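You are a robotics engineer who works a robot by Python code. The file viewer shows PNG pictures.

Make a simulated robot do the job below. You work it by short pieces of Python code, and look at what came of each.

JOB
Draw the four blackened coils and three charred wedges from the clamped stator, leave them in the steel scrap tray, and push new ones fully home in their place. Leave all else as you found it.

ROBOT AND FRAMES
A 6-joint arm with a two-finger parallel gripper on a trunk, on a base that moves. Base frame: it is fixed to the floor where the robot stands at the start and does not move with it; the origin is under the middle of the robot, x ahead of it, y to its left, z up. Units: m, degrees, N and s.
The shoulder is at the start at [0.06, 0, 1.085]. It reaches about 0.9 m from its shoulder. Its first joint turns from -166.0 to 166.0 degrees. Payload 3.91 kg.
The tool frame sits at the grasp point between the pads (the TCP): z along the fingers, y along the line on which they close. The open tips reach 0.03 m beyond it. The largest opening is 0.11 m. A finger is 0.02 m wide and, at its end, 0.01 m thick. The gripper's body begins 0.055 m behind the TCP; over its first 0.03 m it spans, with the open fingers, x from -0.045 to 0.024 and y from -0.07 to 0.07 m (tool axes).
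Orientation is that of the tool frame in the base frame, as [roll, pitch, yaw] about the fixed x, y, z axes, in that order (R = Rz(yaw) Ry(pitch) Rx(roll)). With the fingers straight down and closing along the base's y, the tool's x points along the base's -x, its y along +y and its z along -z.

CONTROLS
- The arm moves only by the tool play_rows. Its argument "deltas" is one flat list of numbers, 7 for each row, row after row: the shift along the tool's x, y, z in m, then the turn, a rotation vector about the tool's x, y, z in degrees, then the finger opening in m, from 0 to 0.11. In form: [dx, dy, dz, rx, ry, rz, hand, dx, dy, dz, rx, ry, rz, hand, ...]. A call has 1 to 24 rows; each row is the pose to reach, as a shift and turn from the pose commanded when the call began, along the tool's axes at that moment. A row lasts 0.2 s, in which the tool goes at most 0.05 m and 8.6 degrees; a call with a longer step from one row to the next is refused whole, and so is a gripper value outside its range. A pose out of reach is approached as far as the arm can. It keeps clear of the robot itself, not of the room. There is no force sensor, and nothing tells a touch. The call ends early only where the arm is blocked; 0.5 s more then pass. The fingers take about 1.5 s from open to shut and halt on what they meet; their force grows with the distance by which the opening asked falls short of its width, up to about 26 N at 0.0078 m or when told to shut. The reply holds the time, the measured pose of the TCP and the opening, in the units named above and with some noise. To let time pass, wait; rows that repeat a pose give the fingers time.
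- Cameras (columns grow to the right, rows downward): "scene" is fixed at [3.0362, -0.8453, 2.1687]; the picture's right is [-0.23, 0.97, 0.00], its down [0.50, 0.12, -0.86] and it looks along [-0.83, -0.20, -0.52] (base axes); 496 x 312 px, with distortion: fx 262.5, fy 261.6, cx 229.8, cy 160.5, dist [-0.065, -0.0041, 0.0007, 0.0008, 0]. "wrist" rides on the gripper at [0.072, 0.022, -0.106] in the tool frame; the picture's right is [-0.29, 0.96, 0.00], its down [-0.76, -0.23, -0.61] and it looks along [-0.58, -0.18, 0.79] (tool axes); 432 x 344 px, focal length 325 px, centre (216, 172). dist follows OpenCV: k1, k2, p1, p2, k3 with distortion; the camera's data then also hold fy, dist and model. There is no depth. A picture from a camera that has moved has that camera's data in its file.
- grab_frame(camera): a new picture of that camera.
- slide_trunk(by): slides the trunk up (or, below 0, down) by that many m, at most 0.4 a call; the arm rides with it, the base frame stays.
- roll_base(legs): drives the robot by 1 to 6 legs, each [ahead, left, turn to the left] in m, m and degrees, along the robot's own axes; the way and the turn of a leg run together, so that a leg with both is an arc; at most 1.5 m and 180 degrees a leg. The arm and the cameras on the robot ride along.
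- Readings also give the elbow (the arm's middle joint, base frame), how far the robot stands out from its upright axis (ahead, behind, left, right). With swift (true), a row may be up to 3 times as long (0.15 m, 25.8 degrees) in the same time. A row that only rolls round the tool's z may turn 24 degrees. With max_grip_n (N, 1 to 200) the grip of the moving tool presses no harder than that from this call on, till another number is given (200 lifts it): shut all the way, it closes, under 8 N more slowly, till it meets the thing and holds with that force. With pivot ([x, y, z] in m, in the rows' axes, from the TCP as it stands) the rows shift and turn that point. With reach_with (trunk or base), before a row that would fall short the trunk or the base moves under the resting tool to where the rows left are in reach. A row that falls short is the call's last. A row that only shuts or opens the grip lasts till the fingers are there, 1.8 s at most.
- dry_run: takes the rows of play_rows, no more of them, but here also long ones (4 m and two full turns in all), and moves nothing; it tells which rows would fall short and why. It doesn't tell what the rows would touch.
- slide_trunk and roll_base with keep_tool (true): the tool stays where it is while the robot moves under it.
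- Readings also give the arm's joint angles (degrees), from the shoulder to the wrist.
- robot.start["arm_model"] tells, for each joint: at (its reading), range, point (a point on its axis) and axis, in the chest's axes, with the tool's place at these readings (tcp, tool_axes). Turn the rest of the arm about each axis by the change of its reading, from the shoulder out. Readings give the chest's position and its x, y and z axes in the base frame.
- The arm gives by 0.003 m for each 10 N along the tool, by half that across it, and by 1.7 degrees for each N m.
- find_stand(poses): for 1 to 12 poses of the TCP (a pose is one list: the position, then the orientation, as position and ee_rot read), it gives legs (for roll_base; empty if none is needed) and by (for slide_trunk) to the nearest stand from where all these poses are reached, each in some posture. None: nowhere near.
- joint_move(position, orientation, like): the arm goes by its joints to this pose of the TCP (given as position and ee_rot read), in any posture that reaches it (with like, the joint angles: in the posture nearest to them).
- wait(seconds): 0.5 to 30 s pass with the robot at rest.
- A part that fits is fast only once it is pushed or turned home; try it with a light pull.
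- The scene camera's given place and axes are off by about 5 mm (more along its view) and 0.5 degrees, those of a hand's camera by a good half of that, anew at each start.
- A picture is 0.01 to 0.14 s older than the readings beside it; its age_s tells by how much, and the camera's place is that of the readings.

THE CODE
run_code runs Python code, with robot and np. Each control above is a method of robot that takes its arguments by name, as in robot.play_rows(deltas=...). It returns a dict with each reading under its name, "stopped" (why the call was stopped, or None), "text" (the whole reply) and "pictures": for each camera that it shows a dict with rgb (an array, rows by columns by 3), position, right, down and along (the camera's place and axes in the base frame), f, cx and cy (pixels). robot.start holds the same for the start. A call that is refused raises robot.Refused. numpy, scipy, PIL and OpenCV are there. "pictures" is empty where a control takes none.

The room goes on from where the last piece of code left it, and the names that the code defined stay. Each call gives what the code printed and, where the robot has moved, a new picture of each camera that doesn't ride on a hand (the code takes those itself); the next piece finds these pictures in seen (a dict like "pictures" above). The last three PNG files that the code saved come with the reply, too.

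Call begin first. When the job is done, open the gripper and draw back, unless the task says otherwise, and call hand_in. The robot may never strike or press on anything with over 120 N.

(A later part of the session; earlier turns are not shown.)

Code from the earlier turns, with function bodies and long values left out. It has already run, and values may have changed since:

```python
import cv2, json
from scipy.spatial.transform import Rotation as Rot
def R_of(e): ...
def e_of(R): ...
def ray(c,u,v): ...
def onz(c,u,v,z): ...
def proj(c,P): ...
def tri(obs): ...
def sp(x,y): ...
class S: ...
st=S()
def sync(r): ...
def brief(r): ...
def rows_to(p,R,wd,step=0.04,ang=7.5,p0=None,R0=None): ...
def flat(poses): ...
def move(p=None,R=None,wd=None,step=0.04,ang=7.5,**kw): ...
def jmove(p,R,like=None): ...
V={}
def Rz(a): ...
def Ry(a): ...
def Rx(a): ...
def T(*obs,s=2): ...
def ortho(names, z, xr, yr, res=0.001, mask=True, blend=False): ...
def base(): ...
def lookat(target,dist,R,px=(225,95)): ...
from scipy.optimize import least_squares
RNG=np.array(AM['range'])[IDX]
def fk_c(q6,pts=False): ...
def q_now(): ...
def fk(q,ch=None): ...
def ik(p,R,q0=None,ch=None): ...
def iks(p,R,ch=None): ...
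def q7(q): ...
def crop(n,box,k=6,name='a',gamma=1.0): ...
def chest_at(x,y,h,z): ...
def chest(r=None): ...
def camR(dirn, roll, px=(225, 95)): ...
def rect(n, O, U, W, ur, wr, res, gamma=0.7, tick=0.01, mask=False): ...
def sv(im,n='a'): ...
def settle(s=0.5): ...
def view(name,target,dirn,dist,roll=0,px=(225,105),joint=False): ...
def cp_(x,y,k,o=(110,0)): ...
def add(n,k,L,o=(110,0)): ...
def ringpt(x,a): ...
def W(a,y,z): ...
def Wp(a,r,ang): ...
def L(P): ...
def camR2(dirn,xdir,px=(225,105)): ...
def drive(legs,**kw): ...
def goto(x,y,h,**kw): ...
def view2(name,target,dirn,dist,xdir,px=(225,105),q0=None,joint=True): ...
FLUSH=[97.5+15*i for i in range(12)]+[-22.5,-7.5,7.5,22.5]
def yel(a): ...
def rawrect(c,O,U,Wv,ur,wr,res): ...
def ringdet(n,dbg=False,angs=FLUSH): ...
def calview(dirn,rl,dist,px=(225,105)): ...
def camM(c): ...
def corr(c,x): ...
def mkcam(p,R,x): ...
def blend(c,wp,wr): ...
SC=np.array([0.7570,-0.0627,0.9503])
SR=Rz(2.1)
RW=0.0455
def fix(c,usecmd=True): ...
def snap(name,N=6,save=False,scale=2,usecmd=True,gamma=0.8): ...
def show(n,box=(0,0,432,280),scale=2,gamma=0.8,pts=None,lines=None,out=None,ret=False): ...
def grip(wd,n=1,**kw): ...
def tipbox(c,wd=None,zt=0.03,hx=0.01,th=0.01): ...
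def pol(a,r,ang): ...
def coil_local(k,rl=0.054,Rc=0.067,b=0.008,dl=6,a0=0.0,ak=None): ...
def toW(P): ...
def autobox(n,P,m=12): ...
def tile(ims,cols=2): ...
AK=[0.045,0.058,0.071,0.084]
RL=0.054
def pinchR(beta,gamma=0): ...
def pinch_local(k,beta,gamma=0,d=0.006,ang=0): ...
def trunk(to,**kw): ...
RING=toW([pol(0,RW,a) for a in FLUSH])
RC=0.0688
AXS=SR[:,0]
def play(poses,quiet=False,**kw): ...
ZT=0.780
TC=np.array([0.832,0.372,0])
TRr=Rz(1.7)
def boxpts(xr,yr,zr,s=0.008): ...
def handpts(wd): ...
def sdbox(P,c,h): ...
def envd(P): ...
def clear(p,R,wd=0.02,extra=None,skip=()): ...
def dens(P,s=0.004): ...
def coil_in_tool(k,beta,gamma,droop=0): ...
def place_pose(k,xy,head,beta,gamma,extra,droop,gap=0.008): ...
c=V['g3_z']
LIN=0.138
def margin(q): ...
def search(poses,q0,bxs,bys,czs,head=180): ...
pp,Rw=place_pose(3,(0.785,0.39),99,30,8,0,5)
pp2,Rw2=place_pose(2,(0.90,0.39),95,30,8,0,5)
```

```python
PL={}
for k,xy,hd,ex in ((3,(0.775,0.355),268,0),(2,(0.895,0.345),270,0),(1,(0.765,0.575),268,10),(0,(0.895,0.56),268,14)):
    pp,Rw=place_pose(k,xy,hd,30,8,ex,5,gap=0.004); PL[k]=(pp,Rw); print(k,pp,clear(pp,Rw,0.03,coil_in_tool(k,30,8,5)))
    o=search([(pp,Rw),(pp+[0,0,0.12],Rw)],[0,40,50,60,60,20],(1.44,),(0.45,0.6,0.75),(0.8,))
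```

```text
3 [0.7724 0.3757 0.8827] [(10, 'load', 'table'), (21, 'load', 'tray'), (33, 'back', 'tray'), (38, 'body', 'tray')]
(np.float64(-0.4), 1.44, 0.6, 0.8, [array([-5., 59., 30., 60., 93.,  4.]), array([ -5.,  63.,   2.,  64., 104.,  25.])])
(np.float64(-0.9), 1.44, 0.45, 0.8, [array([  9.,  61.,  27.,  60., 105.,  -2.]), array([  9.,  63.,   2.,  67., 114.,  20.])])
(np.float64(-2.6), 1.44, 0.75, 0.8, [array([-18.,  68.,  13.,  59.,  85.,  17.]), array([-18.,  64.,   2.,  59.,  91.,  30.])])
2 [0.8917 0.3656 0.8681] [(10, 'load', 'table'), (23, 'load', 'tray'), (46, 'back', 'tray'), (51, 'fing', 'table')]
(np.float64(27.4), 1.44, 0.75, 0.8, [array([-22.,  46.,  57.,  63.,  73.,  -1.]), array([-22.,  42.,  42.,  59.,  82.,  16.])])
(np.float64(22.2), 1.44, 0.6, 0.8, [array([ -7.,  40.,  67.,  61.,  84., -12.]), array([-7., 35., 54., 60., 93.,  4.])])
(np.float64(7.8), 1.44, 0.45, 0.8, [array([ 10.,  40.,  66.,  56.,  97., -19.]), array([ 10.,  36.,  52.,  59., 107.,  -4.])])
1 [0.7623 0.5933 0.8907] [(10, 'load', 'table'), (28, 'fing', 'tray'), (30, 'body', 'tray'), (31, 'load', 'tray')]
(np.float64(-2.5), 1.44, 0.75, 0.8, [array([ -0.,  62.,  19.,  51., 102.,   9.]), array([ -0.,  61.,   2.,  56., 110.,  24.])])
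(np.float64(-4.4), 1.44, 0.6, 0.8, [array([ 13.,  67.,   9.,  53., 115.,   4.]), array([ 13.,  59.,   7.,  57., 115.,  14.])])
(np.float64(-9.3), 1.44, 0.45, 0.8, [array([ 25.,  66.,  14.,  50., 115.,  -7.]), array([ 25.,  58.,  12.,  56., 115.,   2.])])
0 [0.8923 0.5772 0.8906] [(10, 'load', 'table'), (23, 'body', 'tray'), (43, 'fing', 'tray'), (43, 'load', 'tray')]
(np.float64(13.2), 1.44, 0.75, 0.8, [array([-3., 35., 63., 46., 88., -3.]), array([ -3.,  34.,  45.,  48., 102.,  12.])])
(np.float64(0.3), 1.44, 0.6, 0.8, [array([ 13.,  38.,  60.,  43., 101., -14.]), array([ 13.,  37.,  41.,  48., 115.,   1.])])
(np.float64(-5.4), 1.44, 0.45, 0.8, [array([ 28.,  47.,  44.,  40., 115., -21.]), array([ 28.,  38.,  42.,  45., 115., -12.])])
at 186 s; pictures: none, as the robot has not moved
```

```python
for k,xy,hd,ex in ((3,(0.80,0.36),260,0),(2,(0.905,0.345),268,0),(1,(0.80,0.585),256,10),(0,(0.905,0.56),262,14)):
    pp,Rw=place_pose(k,xy,hd,30,8,ex,5,gap=0.004); PL[k]=(pp,Rw); print(k,pp,clear(pp,Rw,0.03,coil_in_tool(k,30,8,5)))
    o=search([(pp,Rw),(pp+[0,0,0.10],Rw)],[0,40,50,60,60,20],(1.42,),(0.55,0.7,),(0.8,0.95))
```

```text
3 [0.8003 0.3808 0.8827] [(10, 'load', 'table'), (17, 'load', 'tray'), (66, 'body', 'table'), (66, 'fing', 'table')]
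(np.float64(40.1), 1.42, 0.7, 0.95, [array([-14.,  58.,  59.,  68.,  65., -14.]), array([-14.,  51.,  55.,  64.,  69.,  -2.])])
(np.float64(33.8), 1.42, 0.55, 0.95, [array([  1.,  56.,  64.,  64.,  76., -22.]), array([  1.,  48.,  60.,  62.,  81., -11.])])
(np.float64(22.9), 1.42, 0.55, 0.8, [array([ 1., 45., 56., 61., 85., -5.]), array([ 1., 42., 43., 60., 92.,  8.])])
(np.float64(22.3), 1.42, 0.7, 0.8, [array([-14.,  48.,  51.,  62.,  73.,   4.]), array([-14.,  46.,  37.,  58.,  80.,  18.])])
2 [0.9024 0.3657 0.8681] [(10, 'load', 'table'), (13, 'load', 'tray'), (31, 'back', 'tray'), (51, 'fing', 'table')]
(np.float64(46.4), 1.42, 0.7, 0.95, [array([-18.,  51.,  78.,  72.,  64., -27.]), array([-18.,  41.,  74.,  66.,  69., -14.])])
(np.float64(36.3), 1.42, 0.7, 0.8, [array([-18.,  38.,  71.,  64.,  72.,  -7.]), array([-18.,  33.,  60.,  60.,  79.,   7.])])
(np.float64(33.7), 1.42, 0.55, 0.95, [array([ -1.,  48.,  83.,  63.,  75., -35.]), array([ -1.,  38.,  80.,  61.,  81., -23.])])
(np.float64(22.5), 1.42, 0.55, 0.8, [array([ -1.,  34.,  77.,  60.,  85., -16.]), array([-1., 29., 66., 60., 93., -3.])])
1 [0.8012 0.6035 0.8907] [(10, 'load', 'table'), (23, 'fing', 'tray'), (30, 'load', 'tray'), (38, 'body', 'tray')]
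(np.float64(31.6), 1.42, 0.7, 0.95, [array([  6.,  52.,  65.,  53.,  75., -16.]), array([ 6., 45., 59., 51., 83., -5.])])
(np.float64(17.7), 1.42, 0.55, 0.95, [array([ 21.,  57.,  55.,  47.,  89., -21.]), array([ 21.,  51.,  48.,  48.,  97., -11.])])
(np.float64(16.6), 1.42, 0.7, 0.8, [array([ 6., 42., 54., 50., 88.,  0.]), array([ 6., 41., 38., 51., 98., 13.])])
(np.float64(1.7), 1.42, 0.55, 0.8, [array([ 21.,  49.,  43.,  49., 102.,  -6.]), array([ 21.,  50.,  24.,  53., 113.,   9.])])
0 [0.9041 0.5774 0.8906] [(10, 'load', 'table'), (24, 'body', 'tray'), (33, 'load', 'tray'), (42, 'fing', 'tray')]
(np.float64(34.6), 1.42, 0.7, 0.95, [array([  3.,  39.,  85.,  50.,  71., -23.]), array([  3.,  31.,  79.,  47.,  80., -11.])])
(np.float64(21.2), 1.42, 0.55, 0.95, [array([ 20.,  43.,  79.,  42.,  83., -31.]), array([ 20.,  35.,  72.,  42.,  94., -21.])])
(np.float64(18.1), 1.42, 0.7, 0.8, [array([ 3., 28., 74., 46., 86., -6.]), array([ 3., 25., 61., 47., 97.,  6.])])
(np.float64(4.0), 1.42, 0.55, 0.8, [array([ 20.,  33.,  67.,  42.,  99., -16.]), array([ 20.,  31.,  53.,  45., 111.,  -5.])])
at 186 s; pictures: none, as the robot has not moved
```

```python
def pathcheck(p,R,wd=0.02,load=None,skip=(),n=8,p0=None,R0=None):
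    p0=st.p if p0 is None else p0; R0=st.R if R0 is None else R0
    rv=Rot.from_matrix(R0.T@R).as_rotvec(); res=[]
    for t in np.linspace(0,1,n): res.append(clear(p0+(np.array(p)-p0)*t,R0@Rot.from_rotvec(rv*t).as_matrix(),wd,load,skip)[0])
    return min(res)
def to_tray():
    goto(base()[0],0.62,180); goto(1.43,0.62,180); trunk(0.88)
to_tray()
pp,Rw=PL[3]; load=coil_in_tool(3,30,8,5)
print(pathcheck(pp+[0,0,0.11],Rw,load=load))
move(pp+[0,0,0.11],Rw,step=0.025,ang=6); settle(); c=snap('p3'); show('p3',lines=[load@c['R'].T+c['P']])
```

```text
base [1.568, 0.6288, -179.6] None
t 190.1 p [1.1202, 0.6287, 1.0526] e [120.0, -4.2, -80.7] w 0.0069 j [10.3, -14.4, 0.0, 98.1, 29.1, 41.9, 61.1] stop None
base [1.4318, 0.6198, -180.1] None
t 191.7 p [0.9823, 0.6218, 1.055] e [120.0, -4.2, -80.7] w 0.007 j [10.3, -14.4, 0.0, 97.9, 29.0, 42.1, 61.3] stop None
chest [1.431, 0.6184, 0.8792]
t 193.2 p [0.9827, 0.6209, 1.1323] e [120.0, -4.2, -80.7] w 0.007 j [10.2, -14.3, 0.0, 97.4, 28.7, 42.4, 61.7] stop None
(51, 'load', 'tray')
t 197.1 p [0.7992, 0.3827, 0.9926] e [119.7, -4.2, -3.0] w 0.007 j [-5.9, 45.8, 0.0, 49.2, 60.7, 81.9, 3.6] stop None
at 198 s; pictures: scene, p3.png
```

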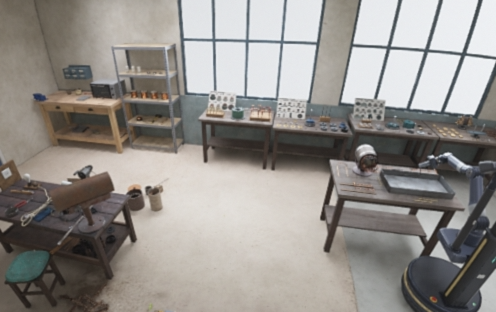

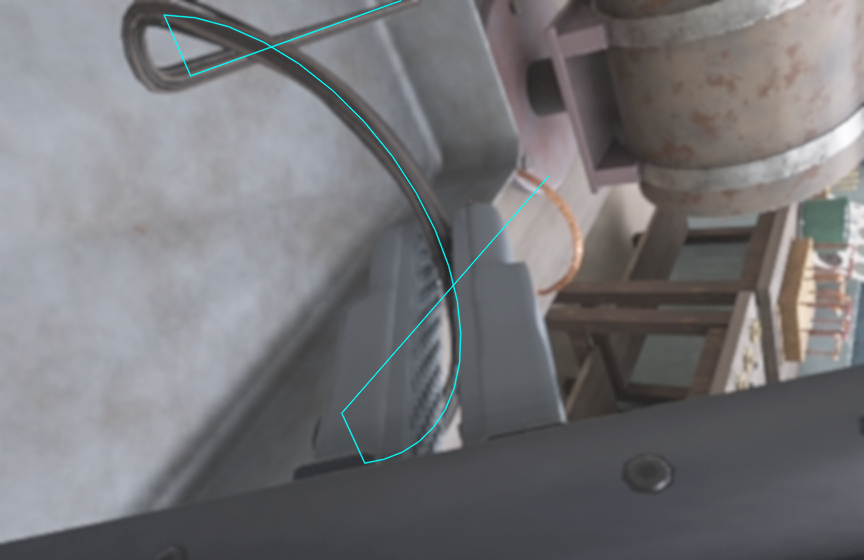

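```python
show('p3',box=(40,0,320,240),scale=4,gamma=0.55,lines=[coil_in_tool(3,30,8,d)@c['R'].T+c['P'] for d in (10,15,20)],out='a')
sv(cv2.resize(seen['scene']['rgb'][130:230,370:496],None,fx=8,fy=8,interpolation=cv2.INTER_CUBIC),'b')
```

```text
at 198 s; pictures: a.png, b.png
```

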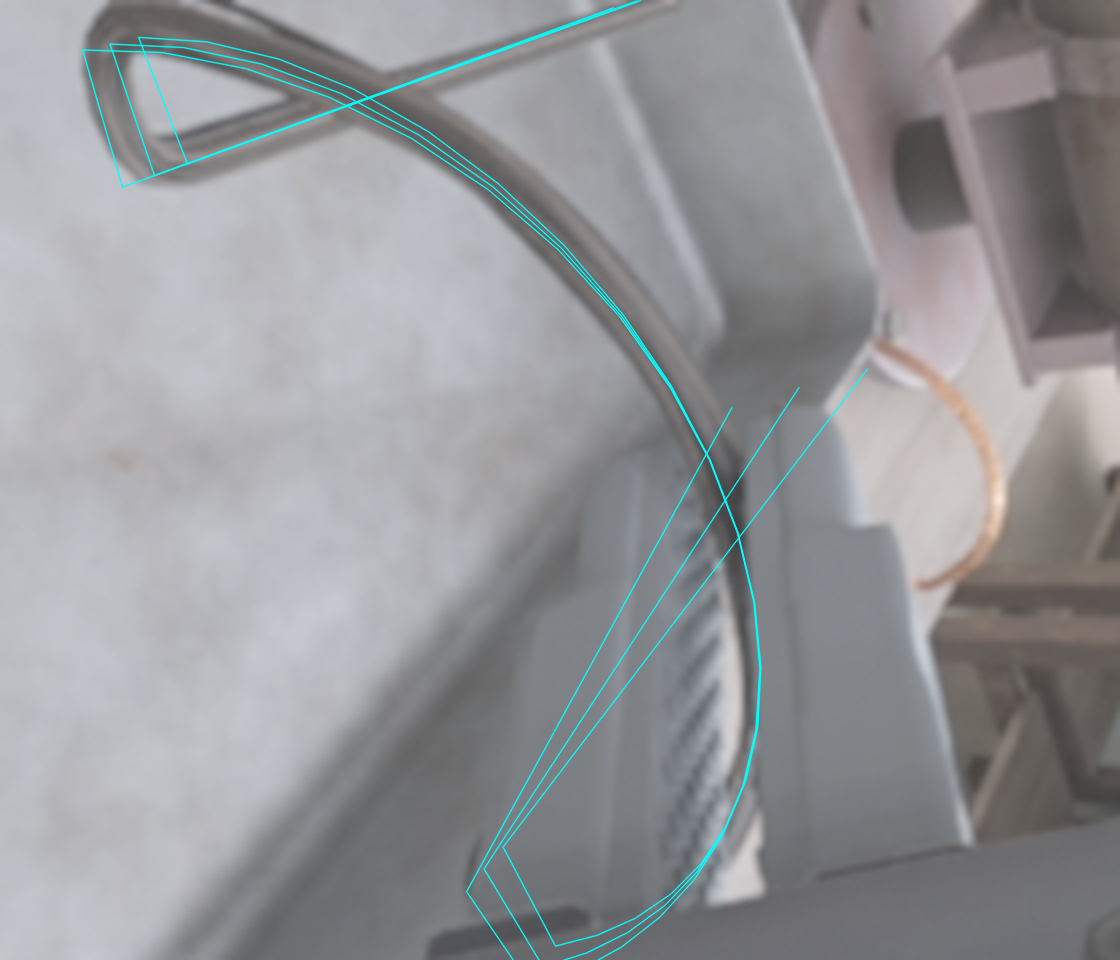

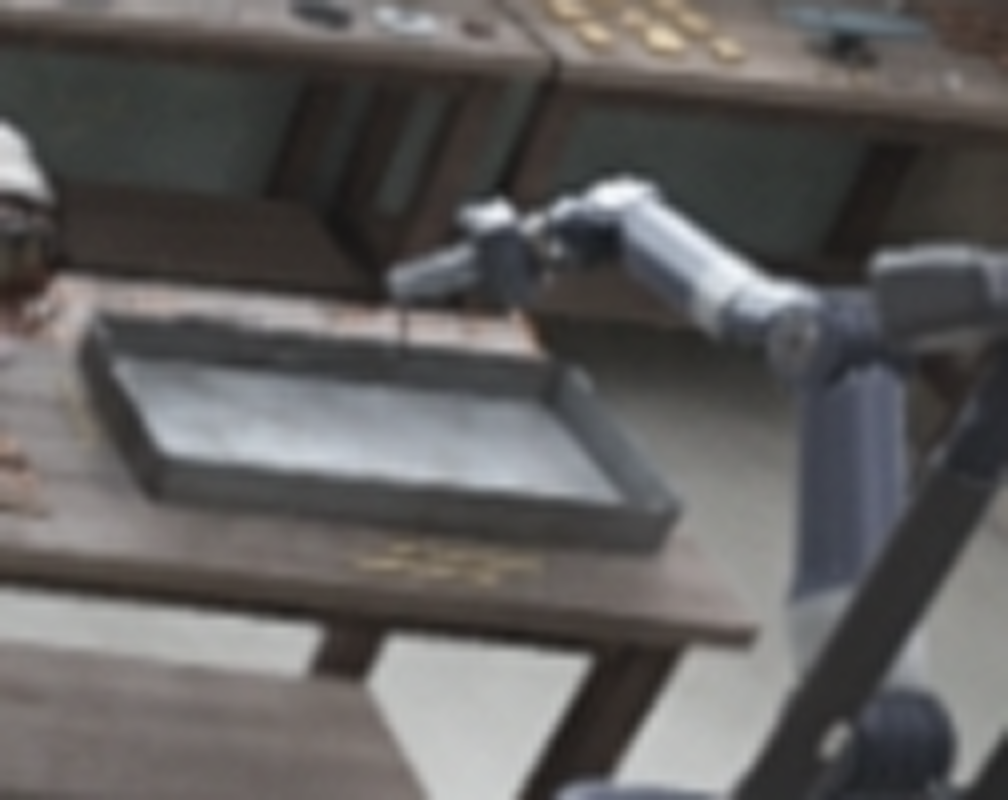

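```python
move(pp+[0,0,0.05],step=0.02,quiet=True); move(pp+[0,0,-0.012],step=0.008); settle(); c=snap('p3b')
grip(0.02); settle(); 
move(st.p-st.R[:,2]*0.04,step=0.015,quiet=True); move(st.p+[0,0,0.10]); settle(); c=snap('p3c')
sv(tile([show(n,ret=True) for n in ('p3b','p3c')]))
```

```text
t 200.6 p [0.7998, 0.3816, 0.8704] e [119.4, -3.9, -2.9] w 0.0069 j [-5.9, 52.3, 0.0, 59.5, 64.2, 74.0, -11.8] stop None
t 204.3 p [0.7996, 0.4149, 0.9897] e [119.7, -4.1, -2.9] w 0.0196 j [-2.6, 45.3, 0.0, 50.7, 60.8, 84.2, 1.0] stop None
at 205 s; pictures: scene, a.png
```

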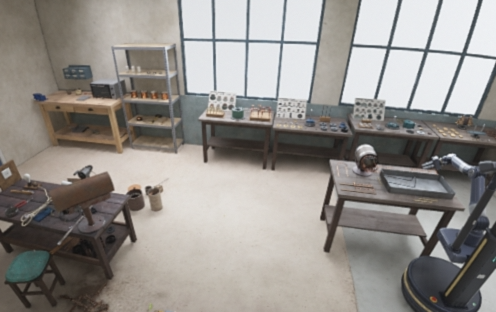

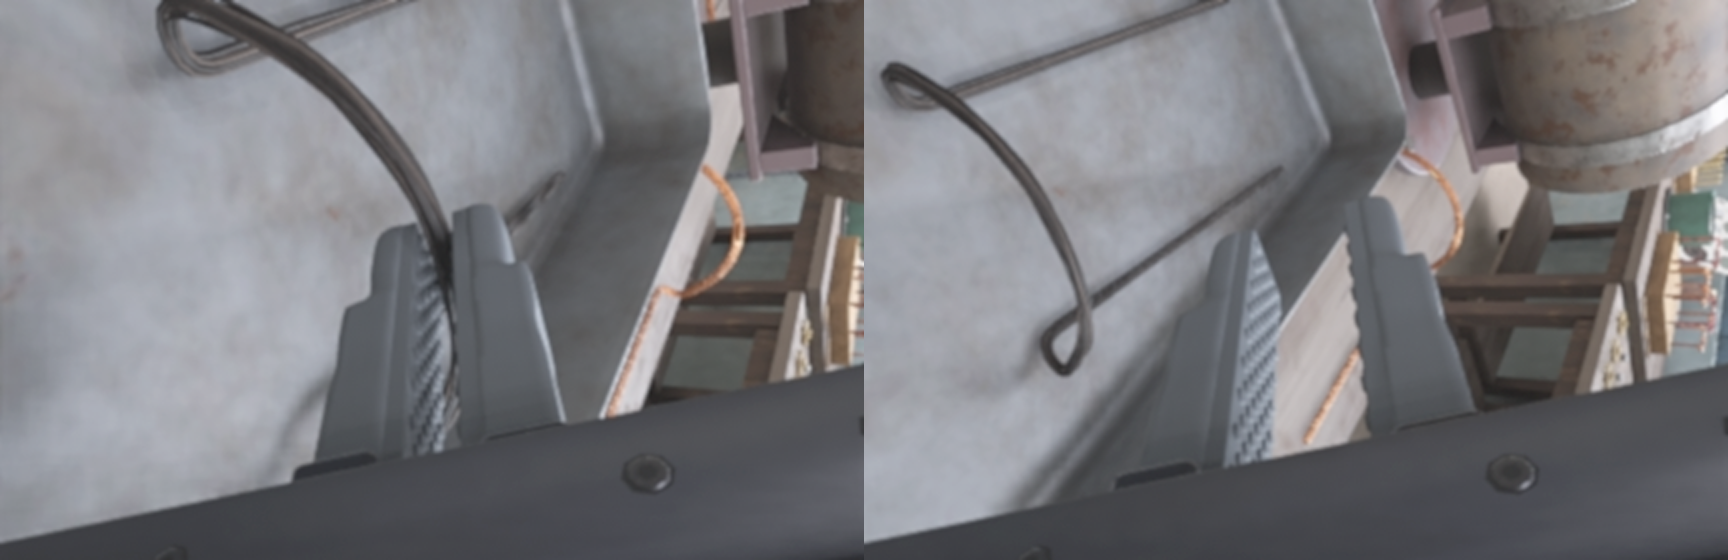

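```python
HOMEQ=[8,5,85,28,38,62]
def to_stator(Rg=None):
    b=base(); R=SR@pinchR(30,8)
    tgt=np.array([1.0,b[1]+0.0,1.06]); print(pathcheck(tgt,R)); move(tgt,R,ang=8)
    goto(1.575,b[1],180); goto(1.575,-0.05,180); trunk(0.80,keep_tool=True)
def ringcheck(n,box=None,scale=5,extra=None):
    box=box or autobox(n,RING,25)
    return show(n,box=box,scale=scale,pts=RING,gamma=0.6,lines=extra,ret=True)
def approach(k,beta=30,gamma=8,d=0.006,out=0.0,wd=0.022):
    p,R=pinch_local(k,beta,gamma,d=d); Pg=toW(p+[out,0,0]); Rg=SR@R
    move(toW(p+[out+0.085-AK[k]+0.03,0,0.012]),Rg,wd=wd,quiet=True); move(Pg-Rg[:,2]*0.014,Rg,step=0.015); settle(); c=snap('ap')
    sv(ringcheck('ap',box=(120,0,310,200),extra=[toW(coil_local(j,RL,RC))[2:-2] for j in range(k+1)]+tipbox(c)))
    return Pg,Rg
to_stator(); Pg,Rg=approach(2)
```

```text
(130, 'body', 'tray')
t 208.1 p [0.9982, 0.6205, 1.0598] e [119.5, -3.9, -81.0] w 0.0196 j [10.0, -16.2, 0.0, 111.3, 37.0, 31.5, 51.1] stop None
base [1.578, 0.6218, -179.9] None
t 209.7 p [1.1405, 0.6193, 1.0609] e [119.7, -3.9, -80.7] w 0.0196 j [10.1, -16.2, 0.0, 111.2, 36.7, 31.7, 51.3] stop None
base [1.5706, -0.0465, -179.8] None
t 213.4 p [1.1377, -0.044, 1.0588] e [119.6, -3.9, -81.1] w 0.0196 j [12.8, -15.9, 0.0, 110.8, 40.3, 33.5, 47.4] stop None
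chest [1.5716, -0.0523, 0.857]
t 214.5 p [1.1388, -0.0454, 1.0592] e [119.6, -3.9, -81.1] w 0.0196 j [12.7, -16.4, 0.0, 107.6, 36.8, 36.3, 51.6] stop None
t 218.1 p [0.8594, -0.0529, 1.0396] e [119.7, -4.0, -80.8] w 0.0216 j [4.7, 28.0, 0.0, 65.6, 29.3, 30.2, 61.1] stop None
at 219 s; pictures: scene, a.png
```

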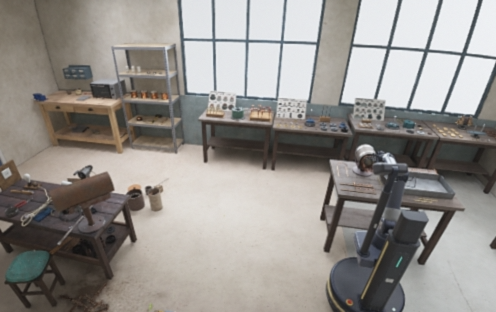

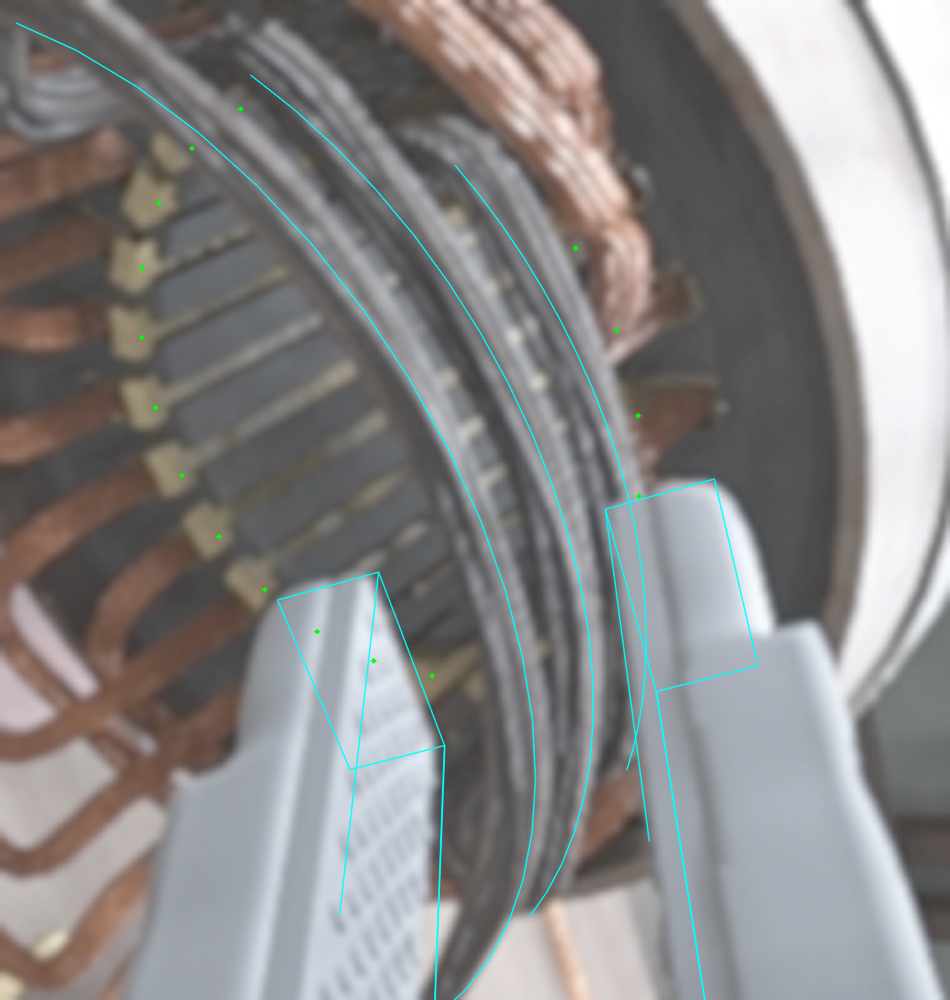

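```python
SC0=SC.copy()
def reloc(names,angs=FLUSH,prior=0.0025,verbose=True):
    global SC,RING
    for it in range(2):
        ob=sum([ringdet(n,angs=angs) for n in names],[]); S1=SC.copy()
        def f(x):
            return np.r_[np.concatenate([proj(V[n],x+SR@pol(0,RW,a))[0]-uv for n,a,uv in ob])/0.7,(x-SC0)/prior]
        s=least_squares(f,SC,x_scale=0.001,loss='soft_l1'); SC=s.x
    RING=toW([pol(0,RW,a) for a in FLUSH])
    if verbose: print('reloc n',len(ob),'shift mm',np.round(SR.T@(SC-SC0)*1000,1),'rms',np.sqrt(np.mean(s.fun[:-3]**2))*0.7)
reloc(['ap'])
def pinch(k,beta=30,gamma=8,d=0.006,out=0.0):
    p,R=pinch_local(k,beta,gamma,d=d); Pg=toW(p+[out,0,0]); move(Pg,SR@R,step=0.006,quiet=True); grip(0.0); r=settle(); print('pinch w',r['width'],'dev',np.round((L(r['position'])-L(st.p))*1e3,1)); return Pg
Pg=pinch(2); move(Pg+AXS*0.025,step=0.004); settle(); snap('g2a')
grip(0.022); move(st.p-st.R[:,2]*0.015,step=0.01,quiet=True)
p,R=pinch_local(2,30,20,d=0.009); move(toW(p+[0.025,0,0])-(SR@R)[:,2]*0.018,SR@R); settle(); c=snap('g2b'); reloc(['g2b'])
sv(tile([show('g2a',box=(60,0,380,220),scale=3,gamma=0.6,ret=True),show('g2b',box=(60,0,380,220),scale=3,gamma=0.6,pts=RING,lines=[toW(coil_local(2,RL,RC)+[0.025,0,0])],ret=True)]))
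```

```text
reloc n 7 shift mm [-0.6 -0.8 -2.4] rms 0.4771825359507479
pinch w 0.0057 dev [0.5 1.  0.4]
t 222.8 p [0.8709, -0.0538, 1.0306] e [119.9, -4.1, -81.2] w 0.0057 j [4.3, 26.2, 0.0, 69.6, 30.2, 28.1, 60.2] stop None
t 225.6 p [0.8821, -0.0422, 1.0381] e [118.3, -9.9, -70.2] w 0.0227 j [10.8, 27.3, 0.0, 68.1, 53.2, 40.8, 37.8] stop None
reloc n 4 shift mm [-0.1 -0.1 -1.1] rms 0.3826006373756622
at 226 s; pictures: scene, a.png
```

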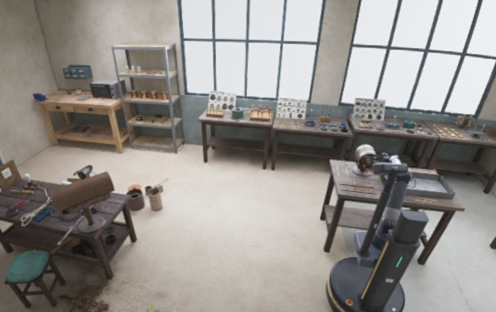

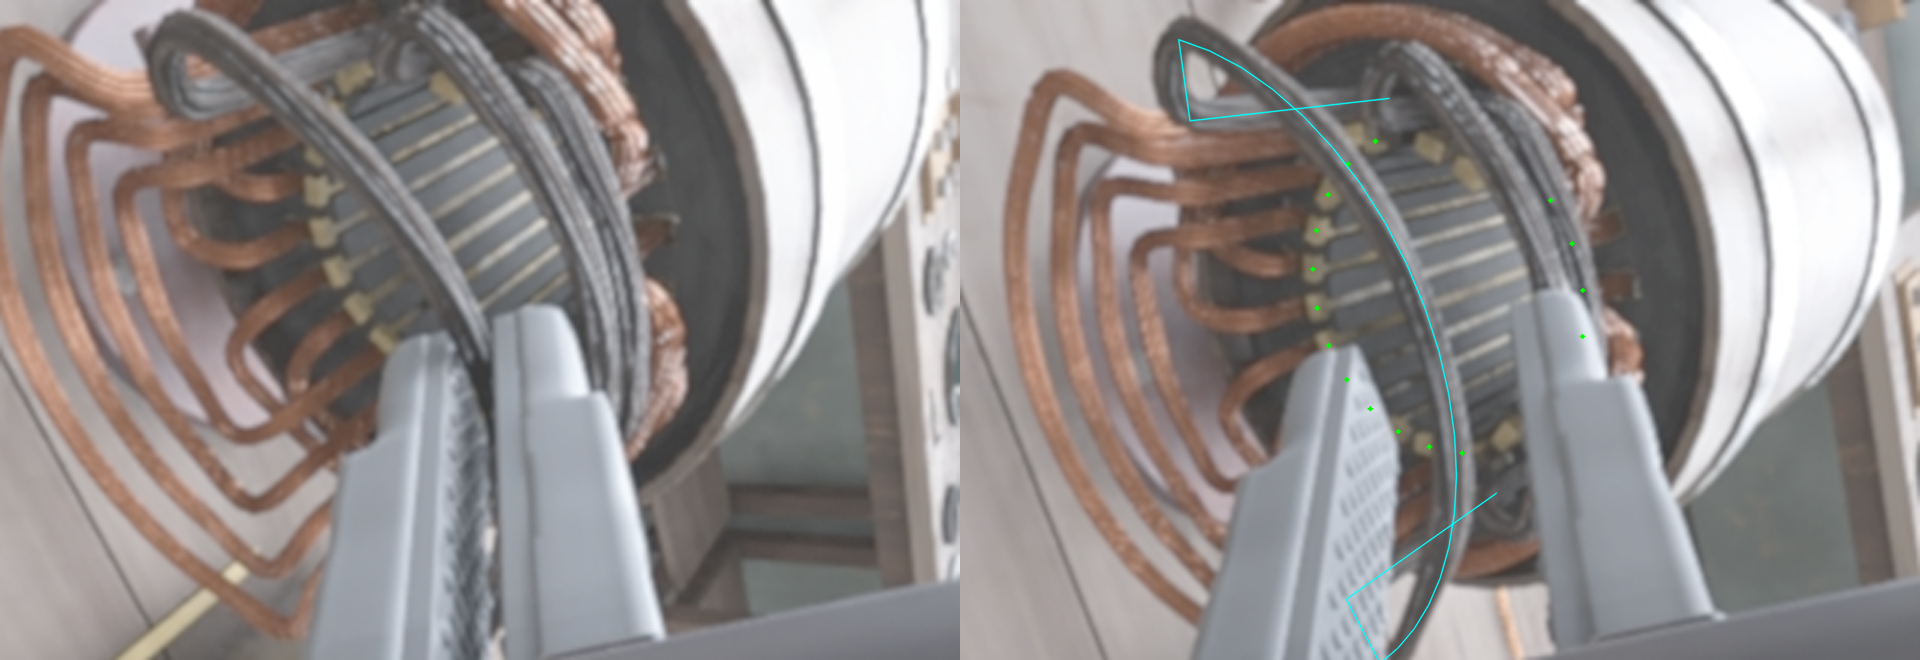

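```python
Pg=pinch(2,30,20,0.009,0.025)-AXS*0.025
ims=[]
for dd in (0.10,0.13,0.145,0.16,0.18,0.235):
    move(Pg+AXS*dd,step=0.007,quiet=True); r=settle(); print(dd,'dev',np.round((L(r['position'])-L(st.p))*1e3,1),r['width'],r['joint angles']); n='g2_%d'%(dd*1000); snap(n)
    ims.append(show(n,box=(170,0,330,160),scale=4,gamma=0.6,ret=True))
sv(tile(ims,3))
```

```text
pinch w 0.0056 dev [-1.7  3.2  1.6]
0.1 dev [-0.8  2.9  2.4] 0.0056 [11.8, 18.2, 0.0, 81.5, 57.7, 39.0, 31.6]
0.13 dev [-2.   0.9  1.9] 0.0056 [12.8, 13.8, 0.0, 87.1, 59.4, 39.2, 29.2]
0.145 dev [-1.1  1.4  1.8] 0.0056 [13.3, 11.7, 0.0, 89.3, 59.6, 39.8, 28.7]
0.16 dev [-0.9  0.3  1.8] 0.0056 [14.1, 9.5, 0.0, 91.8, 60.2, 40.3, 27.7]
0.18 dev [-1.7  1.7  1.3] 0.0056 [15.0, 6.5, 0.0, 95.0, 60.8, 41.0, 26.7]
0.235 dev [-2.2  2.1  2.2] 0.0056 [18.3, -1.7, 0.0, 102.9, 61.5, 43.9, 24.8]
at 241 s; pictures: scene, a.png
```

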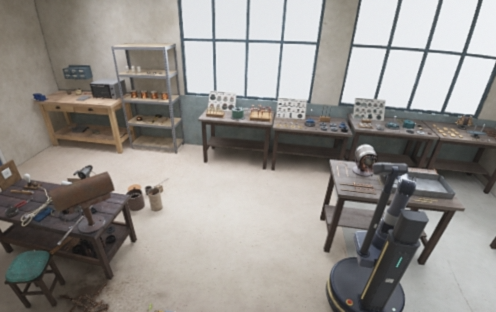

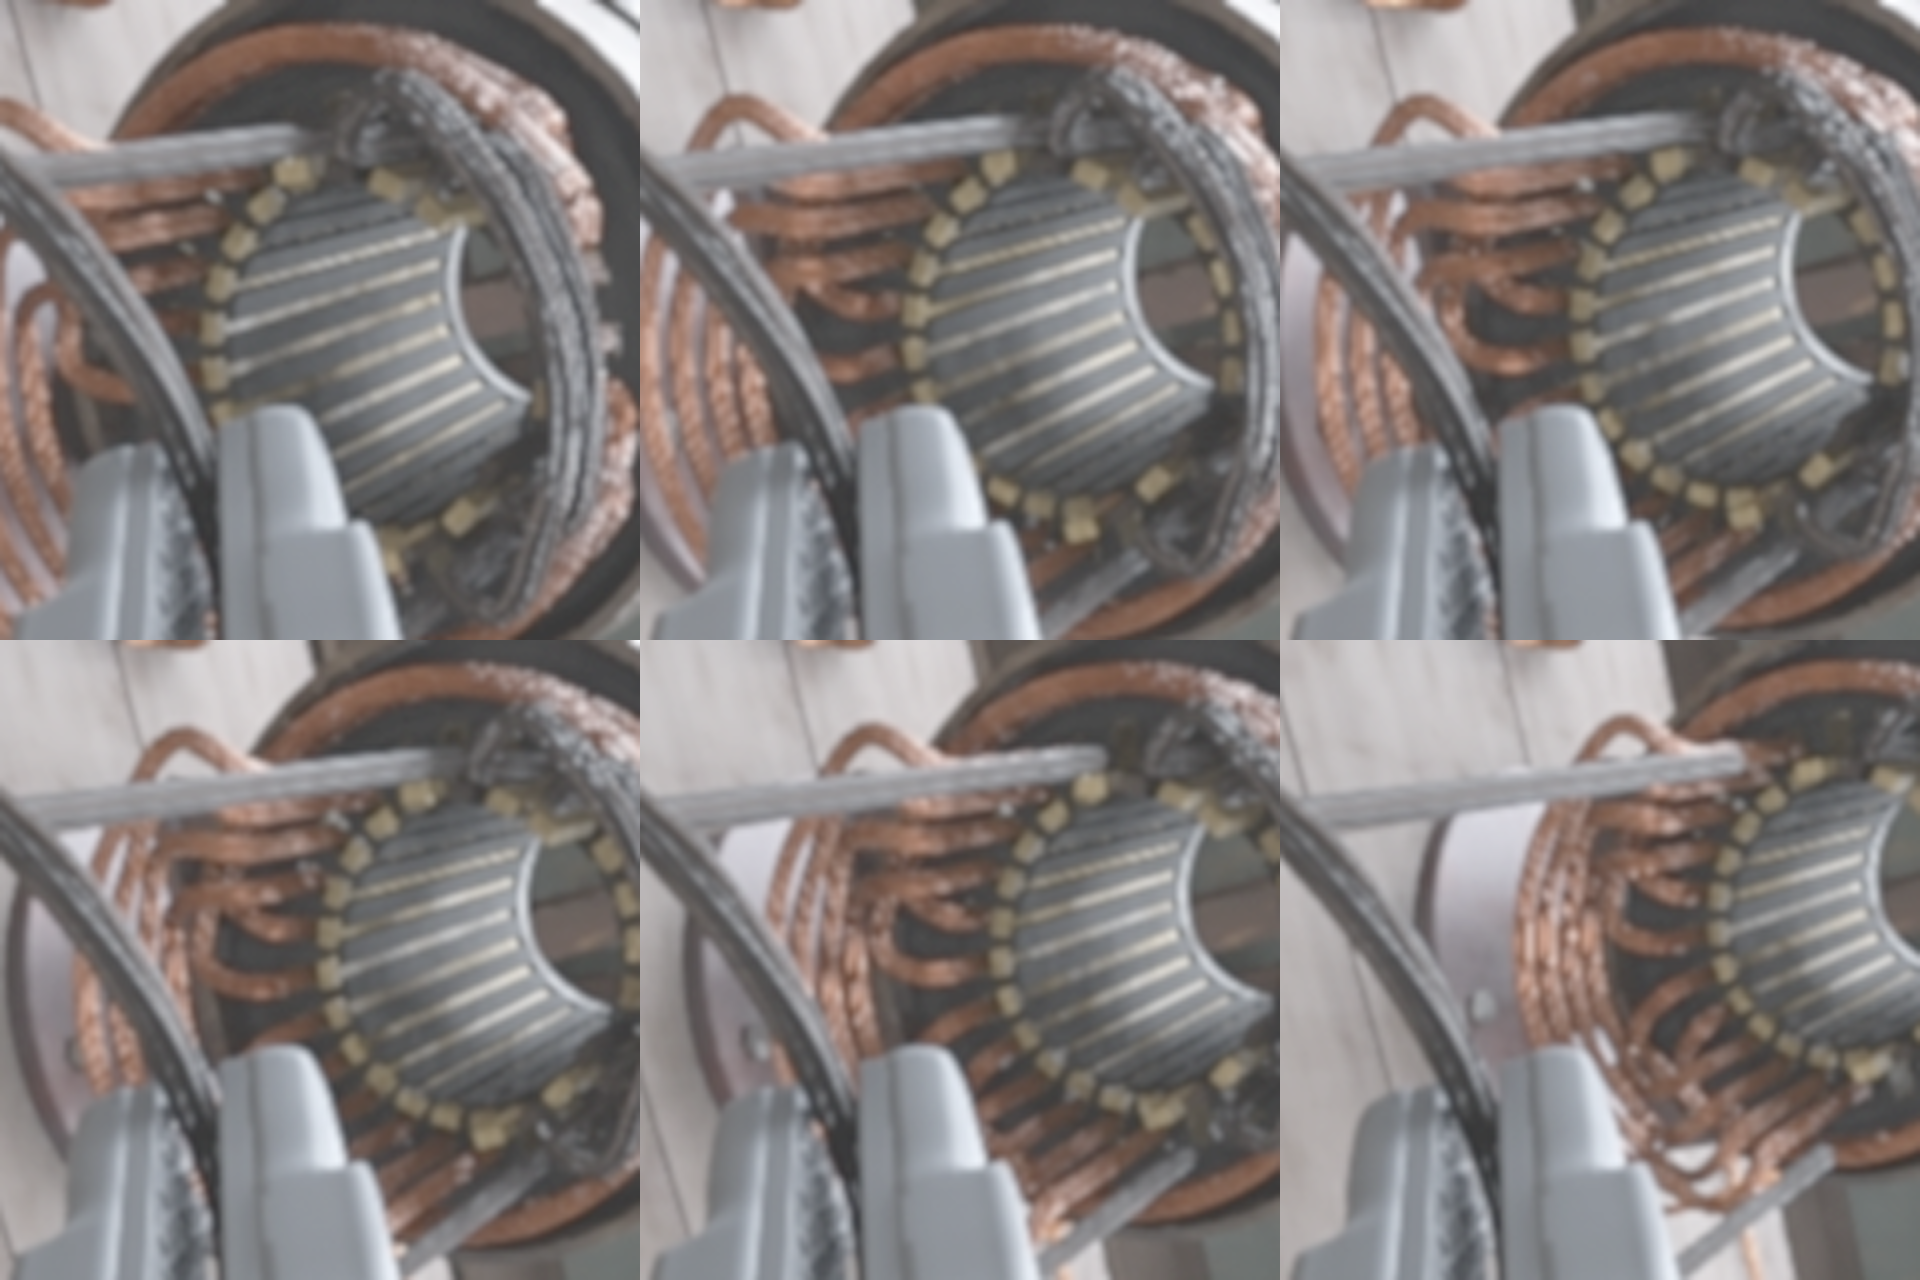

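```python
def trim(c,g=0.4):
    st.p=st.p+g*((c['tp']+c['kp'])/2-st.p)
    rv=(Rot.from_matrix(c['tR']@st.R.T).as_rotvec()+Rot.from_matrix(c['kR']@st.R.T).as_rotvec())/2
    st.R=Rot.from_rotvec(g*0.7*rv).as_matrix()@st.R
trim(V['g2_235'],0.8)
move(st.p+[0.01,0,0.03],step=0.015,quiet=True)
to_tray()
pp,Rw=place_pose(2,(0.905,0.345),268,30,20,0,1,gap=0.002); load=coil_in_tool(2,30,20,1)
print(clear(pp,Rw,0.02,load),pathcheck(pp+[0,0,0.11],Rw,load=load),ik(pp,Rw,[0,40,70,60,80,-10]))
move(pp+[0,0,0.11],Rw,step=0.025,ang=6); settle(); c=snap('p2'); show('p2',lines=[coil_in_tool(2,30,20,d)@c['R'].T+c['P'] for d in (0,5)])
```

```text
base [1.568, 0.6266, -179.2] None
t 245.6 p [1.0845, 0.618, 1.0603] e [118.5, -9.8, -69.3] w 0.0056 j [17.2, -5.0, 0.0, 100.2, 55.5, 46.0, 32.8] stop None
base [1.4318, 0.6153, -179.6] None
t 247.2 p [0.9473, 0.6175, 1.063] e [118.4, -9.7, -70.0] w 0.0056 j [17.1, -5.1, 0.0, 100.0, 55.3, 46.1, 33.2] stop None
chest [1.4291, 0.6175, 0.8788]
t 247.9 p [0.9469, 0.6153, 1.0856] e [118.4, -9.7, -70.0] w 0.0056 j [17.1, -5.1, 0.0, 99.8, 55.1, 46.2, 33.5] stop None
[(8, 'load', 'table'), (13, 'load', 'tray'), (29, 'body', 'table'), (38, 'fing', 'table')] (55, 'load', 'tray') (array([ -8.3014,  50.9048,  66.8371,  59.8212,  86.8422, -18.747 ]), np.float64(6.369766709889942e-14))
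t 252.0 p [0.8988, 0.3652, 0.9587] e [118.4, -9.6, 15.2] w 0.0056 j [-8.3, 42.1, 0.0, 62.3, 60.1, 93.4, -7.5] stop None
at 253 s; pictures: scene, p2.png
```

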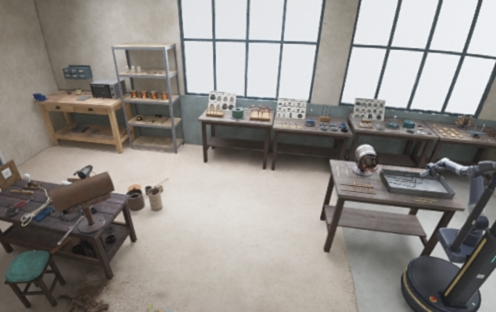

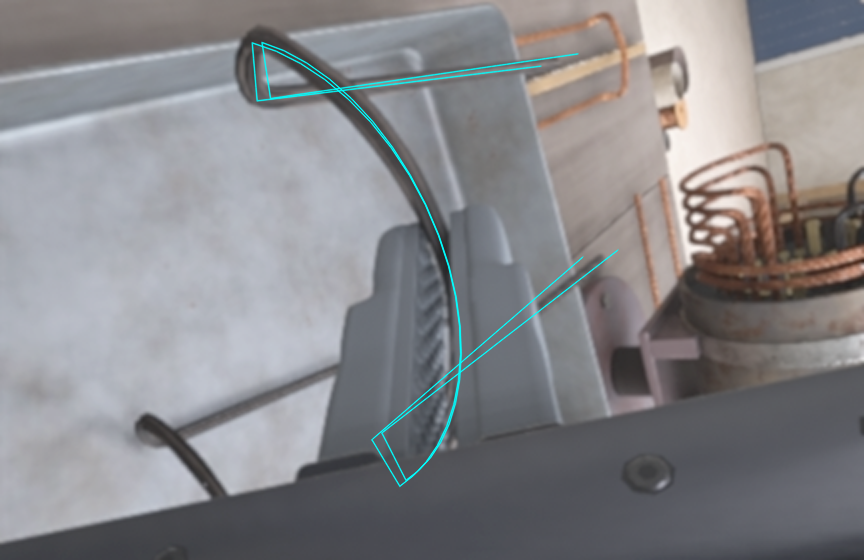

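```python
def laydown(pp,name):
    move(pp+[0,0,0.11],quiet=True); move(pp+[0,0,0.04],step=0.02,quiet=True); move(pp,step=0.008); settle(); snap(name+'b')
    grip(0.02); settle(); move(st.p-st.R[:,2]*0.035,step=0.015,quiet=True); move(st.p+[0,0,0.10],quiet=True); settle(); c=snap(name+'c'); trim(c)
    sv(tile([show(name+x,ret=True) for x in 'bc']),'b')
laydown(pp+[0.003,-0.02,0.002],'p2')
to_stator(); Pg,Rg=approach(1); reloc(['ap'])
```

```text
t 257.2 p [0.9014, 0.3452, 0.8503] e [118.2, -9.7, 15.3] w 0.0056 j [-10.5, 50.2, 0.0, 68.3, 61.1, 84.9, -18.7] stop None
(110, 'body', 'tray')
t 265.1 p [1.0004, 0.6159, 1.0584] e [119.4, -4.1, -81.1] w 0.0206 j [10.5, -17.2, 0.0, 111.9, 37.2, 31.9, 51.1] stop None
base [1.5731, 0.6188, 179.6] None
t 266.6 p [1.146, 0.619, 1.0597] e [119.4, -4.0, -81.7] w 0.0206 j [10.4, -17.2, 0.0, 111.8, 36.9, 32.1, 51.3] stop None
base [1.5735, -0.0446, 179.6] None
t 270.5 p [1.1461, -0.0422, 1.0604] e [119.5, -4.0, -81.6] w 0.0206 j [13.3, -16.9, 0.0, 111.4, 40.4, 34.0, 47.4] stop None
chest [1.5746, -0.0535, 0.8667]
t 271.4 p [1.1463, -0.0411, 1.0599] e [119.5, -4.0, -81.6] w 0.0206 j [13.2, -17.2, 0.0, 109.8, 38.6, 35.3, 49.6] stop None
t 275.2 p [0.8468, -0.0535, 1.0377] e [119.5, -3.9, -81.1] w 0.0221 j [3.9, 30.7, 0.0, 64.1, 29.3, 28.6, 61.0] stop None
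reloc n 7 shift mm [-0.3 -0.4 -1.1] rms 0.25383848778046647
at 276 s; pictures: scene, b.png, a.png
```

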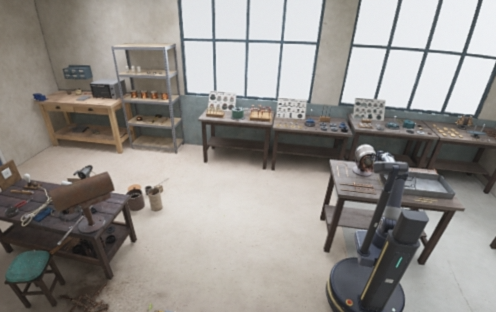

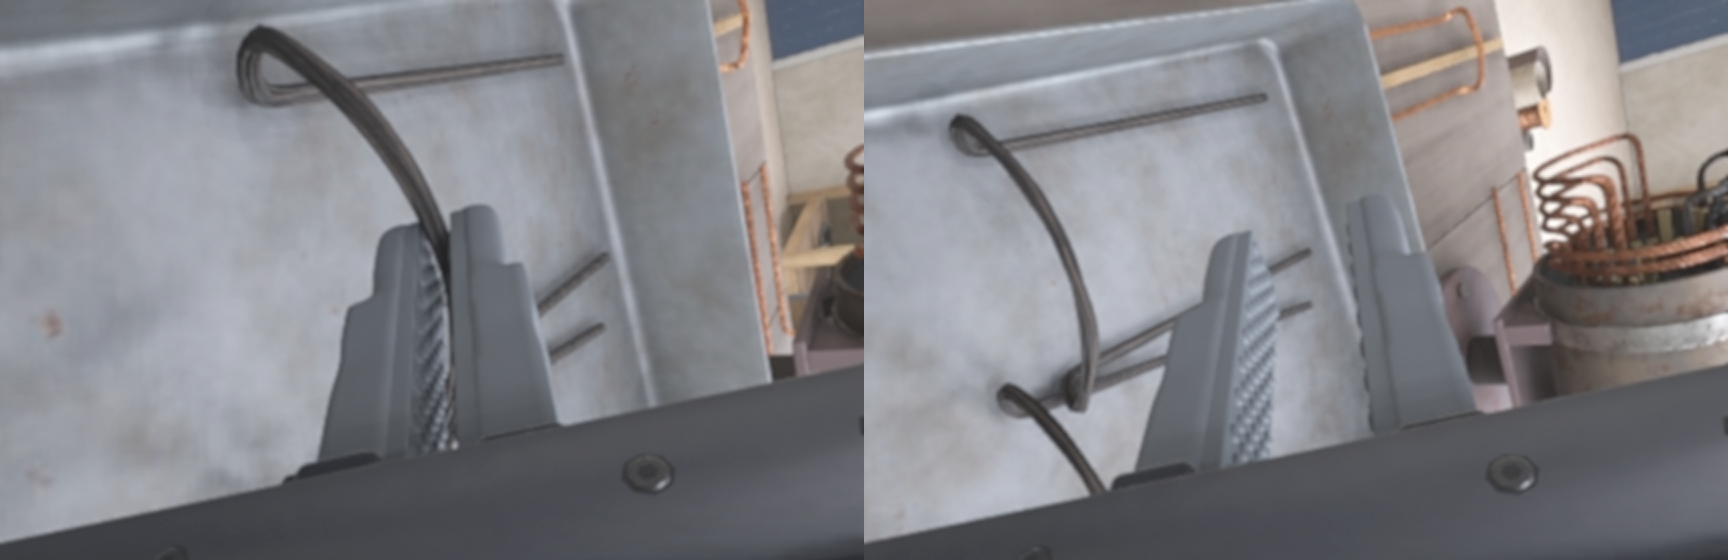

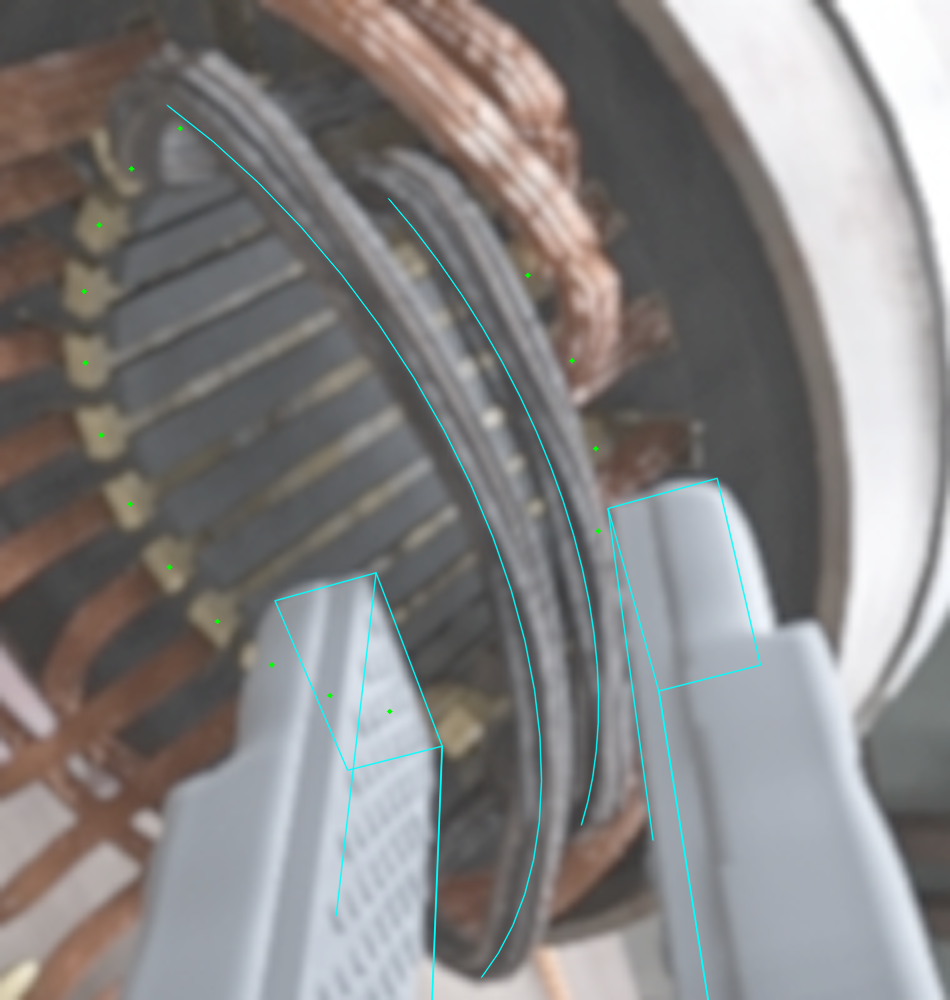

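```python
def drawout(k,beta=30):
    Pg=pinch(k,d=0.007); move(Pg+AXS*0.025,step=0.004,quiet=True); settle(); snap('g%da'%k)
    grip(0.022); move(st.p-st.R[:,2]*0.015,step=0.01,quiet=True)
    p,R=pinch_local(k,beta,20,d=0.010); move(toW(p+[0.025,0,0])-(SR@R)[:,2]*0.018,SR@R,quiet=True); settle(); c=snap('g%db'%k); trim(c)
    Pg=pinch(k,beta,20,0.010,0.025)-AXS*0.025
    ims=[]
    for dd in (0.10,0.135,0.15,0.165,0.19,0.24):
        move(Pg+AXS*dd,step=0.007,quiet=True); r=settle(); print(dd,'dev',np.round((L(r['position'])-L(st.p))*1e3,1),r['width']); n='g%d_%d'%(k,dd*1000); snap(n)
        ims.append(show(n,box=(180,0,340,160),scale=4,gamma=0.6,ret=True))
    sv(tile(ims,3))
drawout(1)
```

```text
pinch w 0.006 dev [ 0.7  1.4 -0.5]
pinch w 0.006 dev [ 1.  -1.3  1.6]
0.1 dev [0.9 1.1 1.4] 0.006
0.135 dev [-0.4 -0.7 -0.5] 0.006
0.15 dev [-0.2 -0.9 -0.1] 0.006
0.165 dev [ 0.5  1.1 -0.2] 0.006
0.19 dev [-0.8  0.9  3.1] 0.006
0.24 dev [0.4 0.6 1.5] 0.006
at 298 s; pictures: scene, a.png
```

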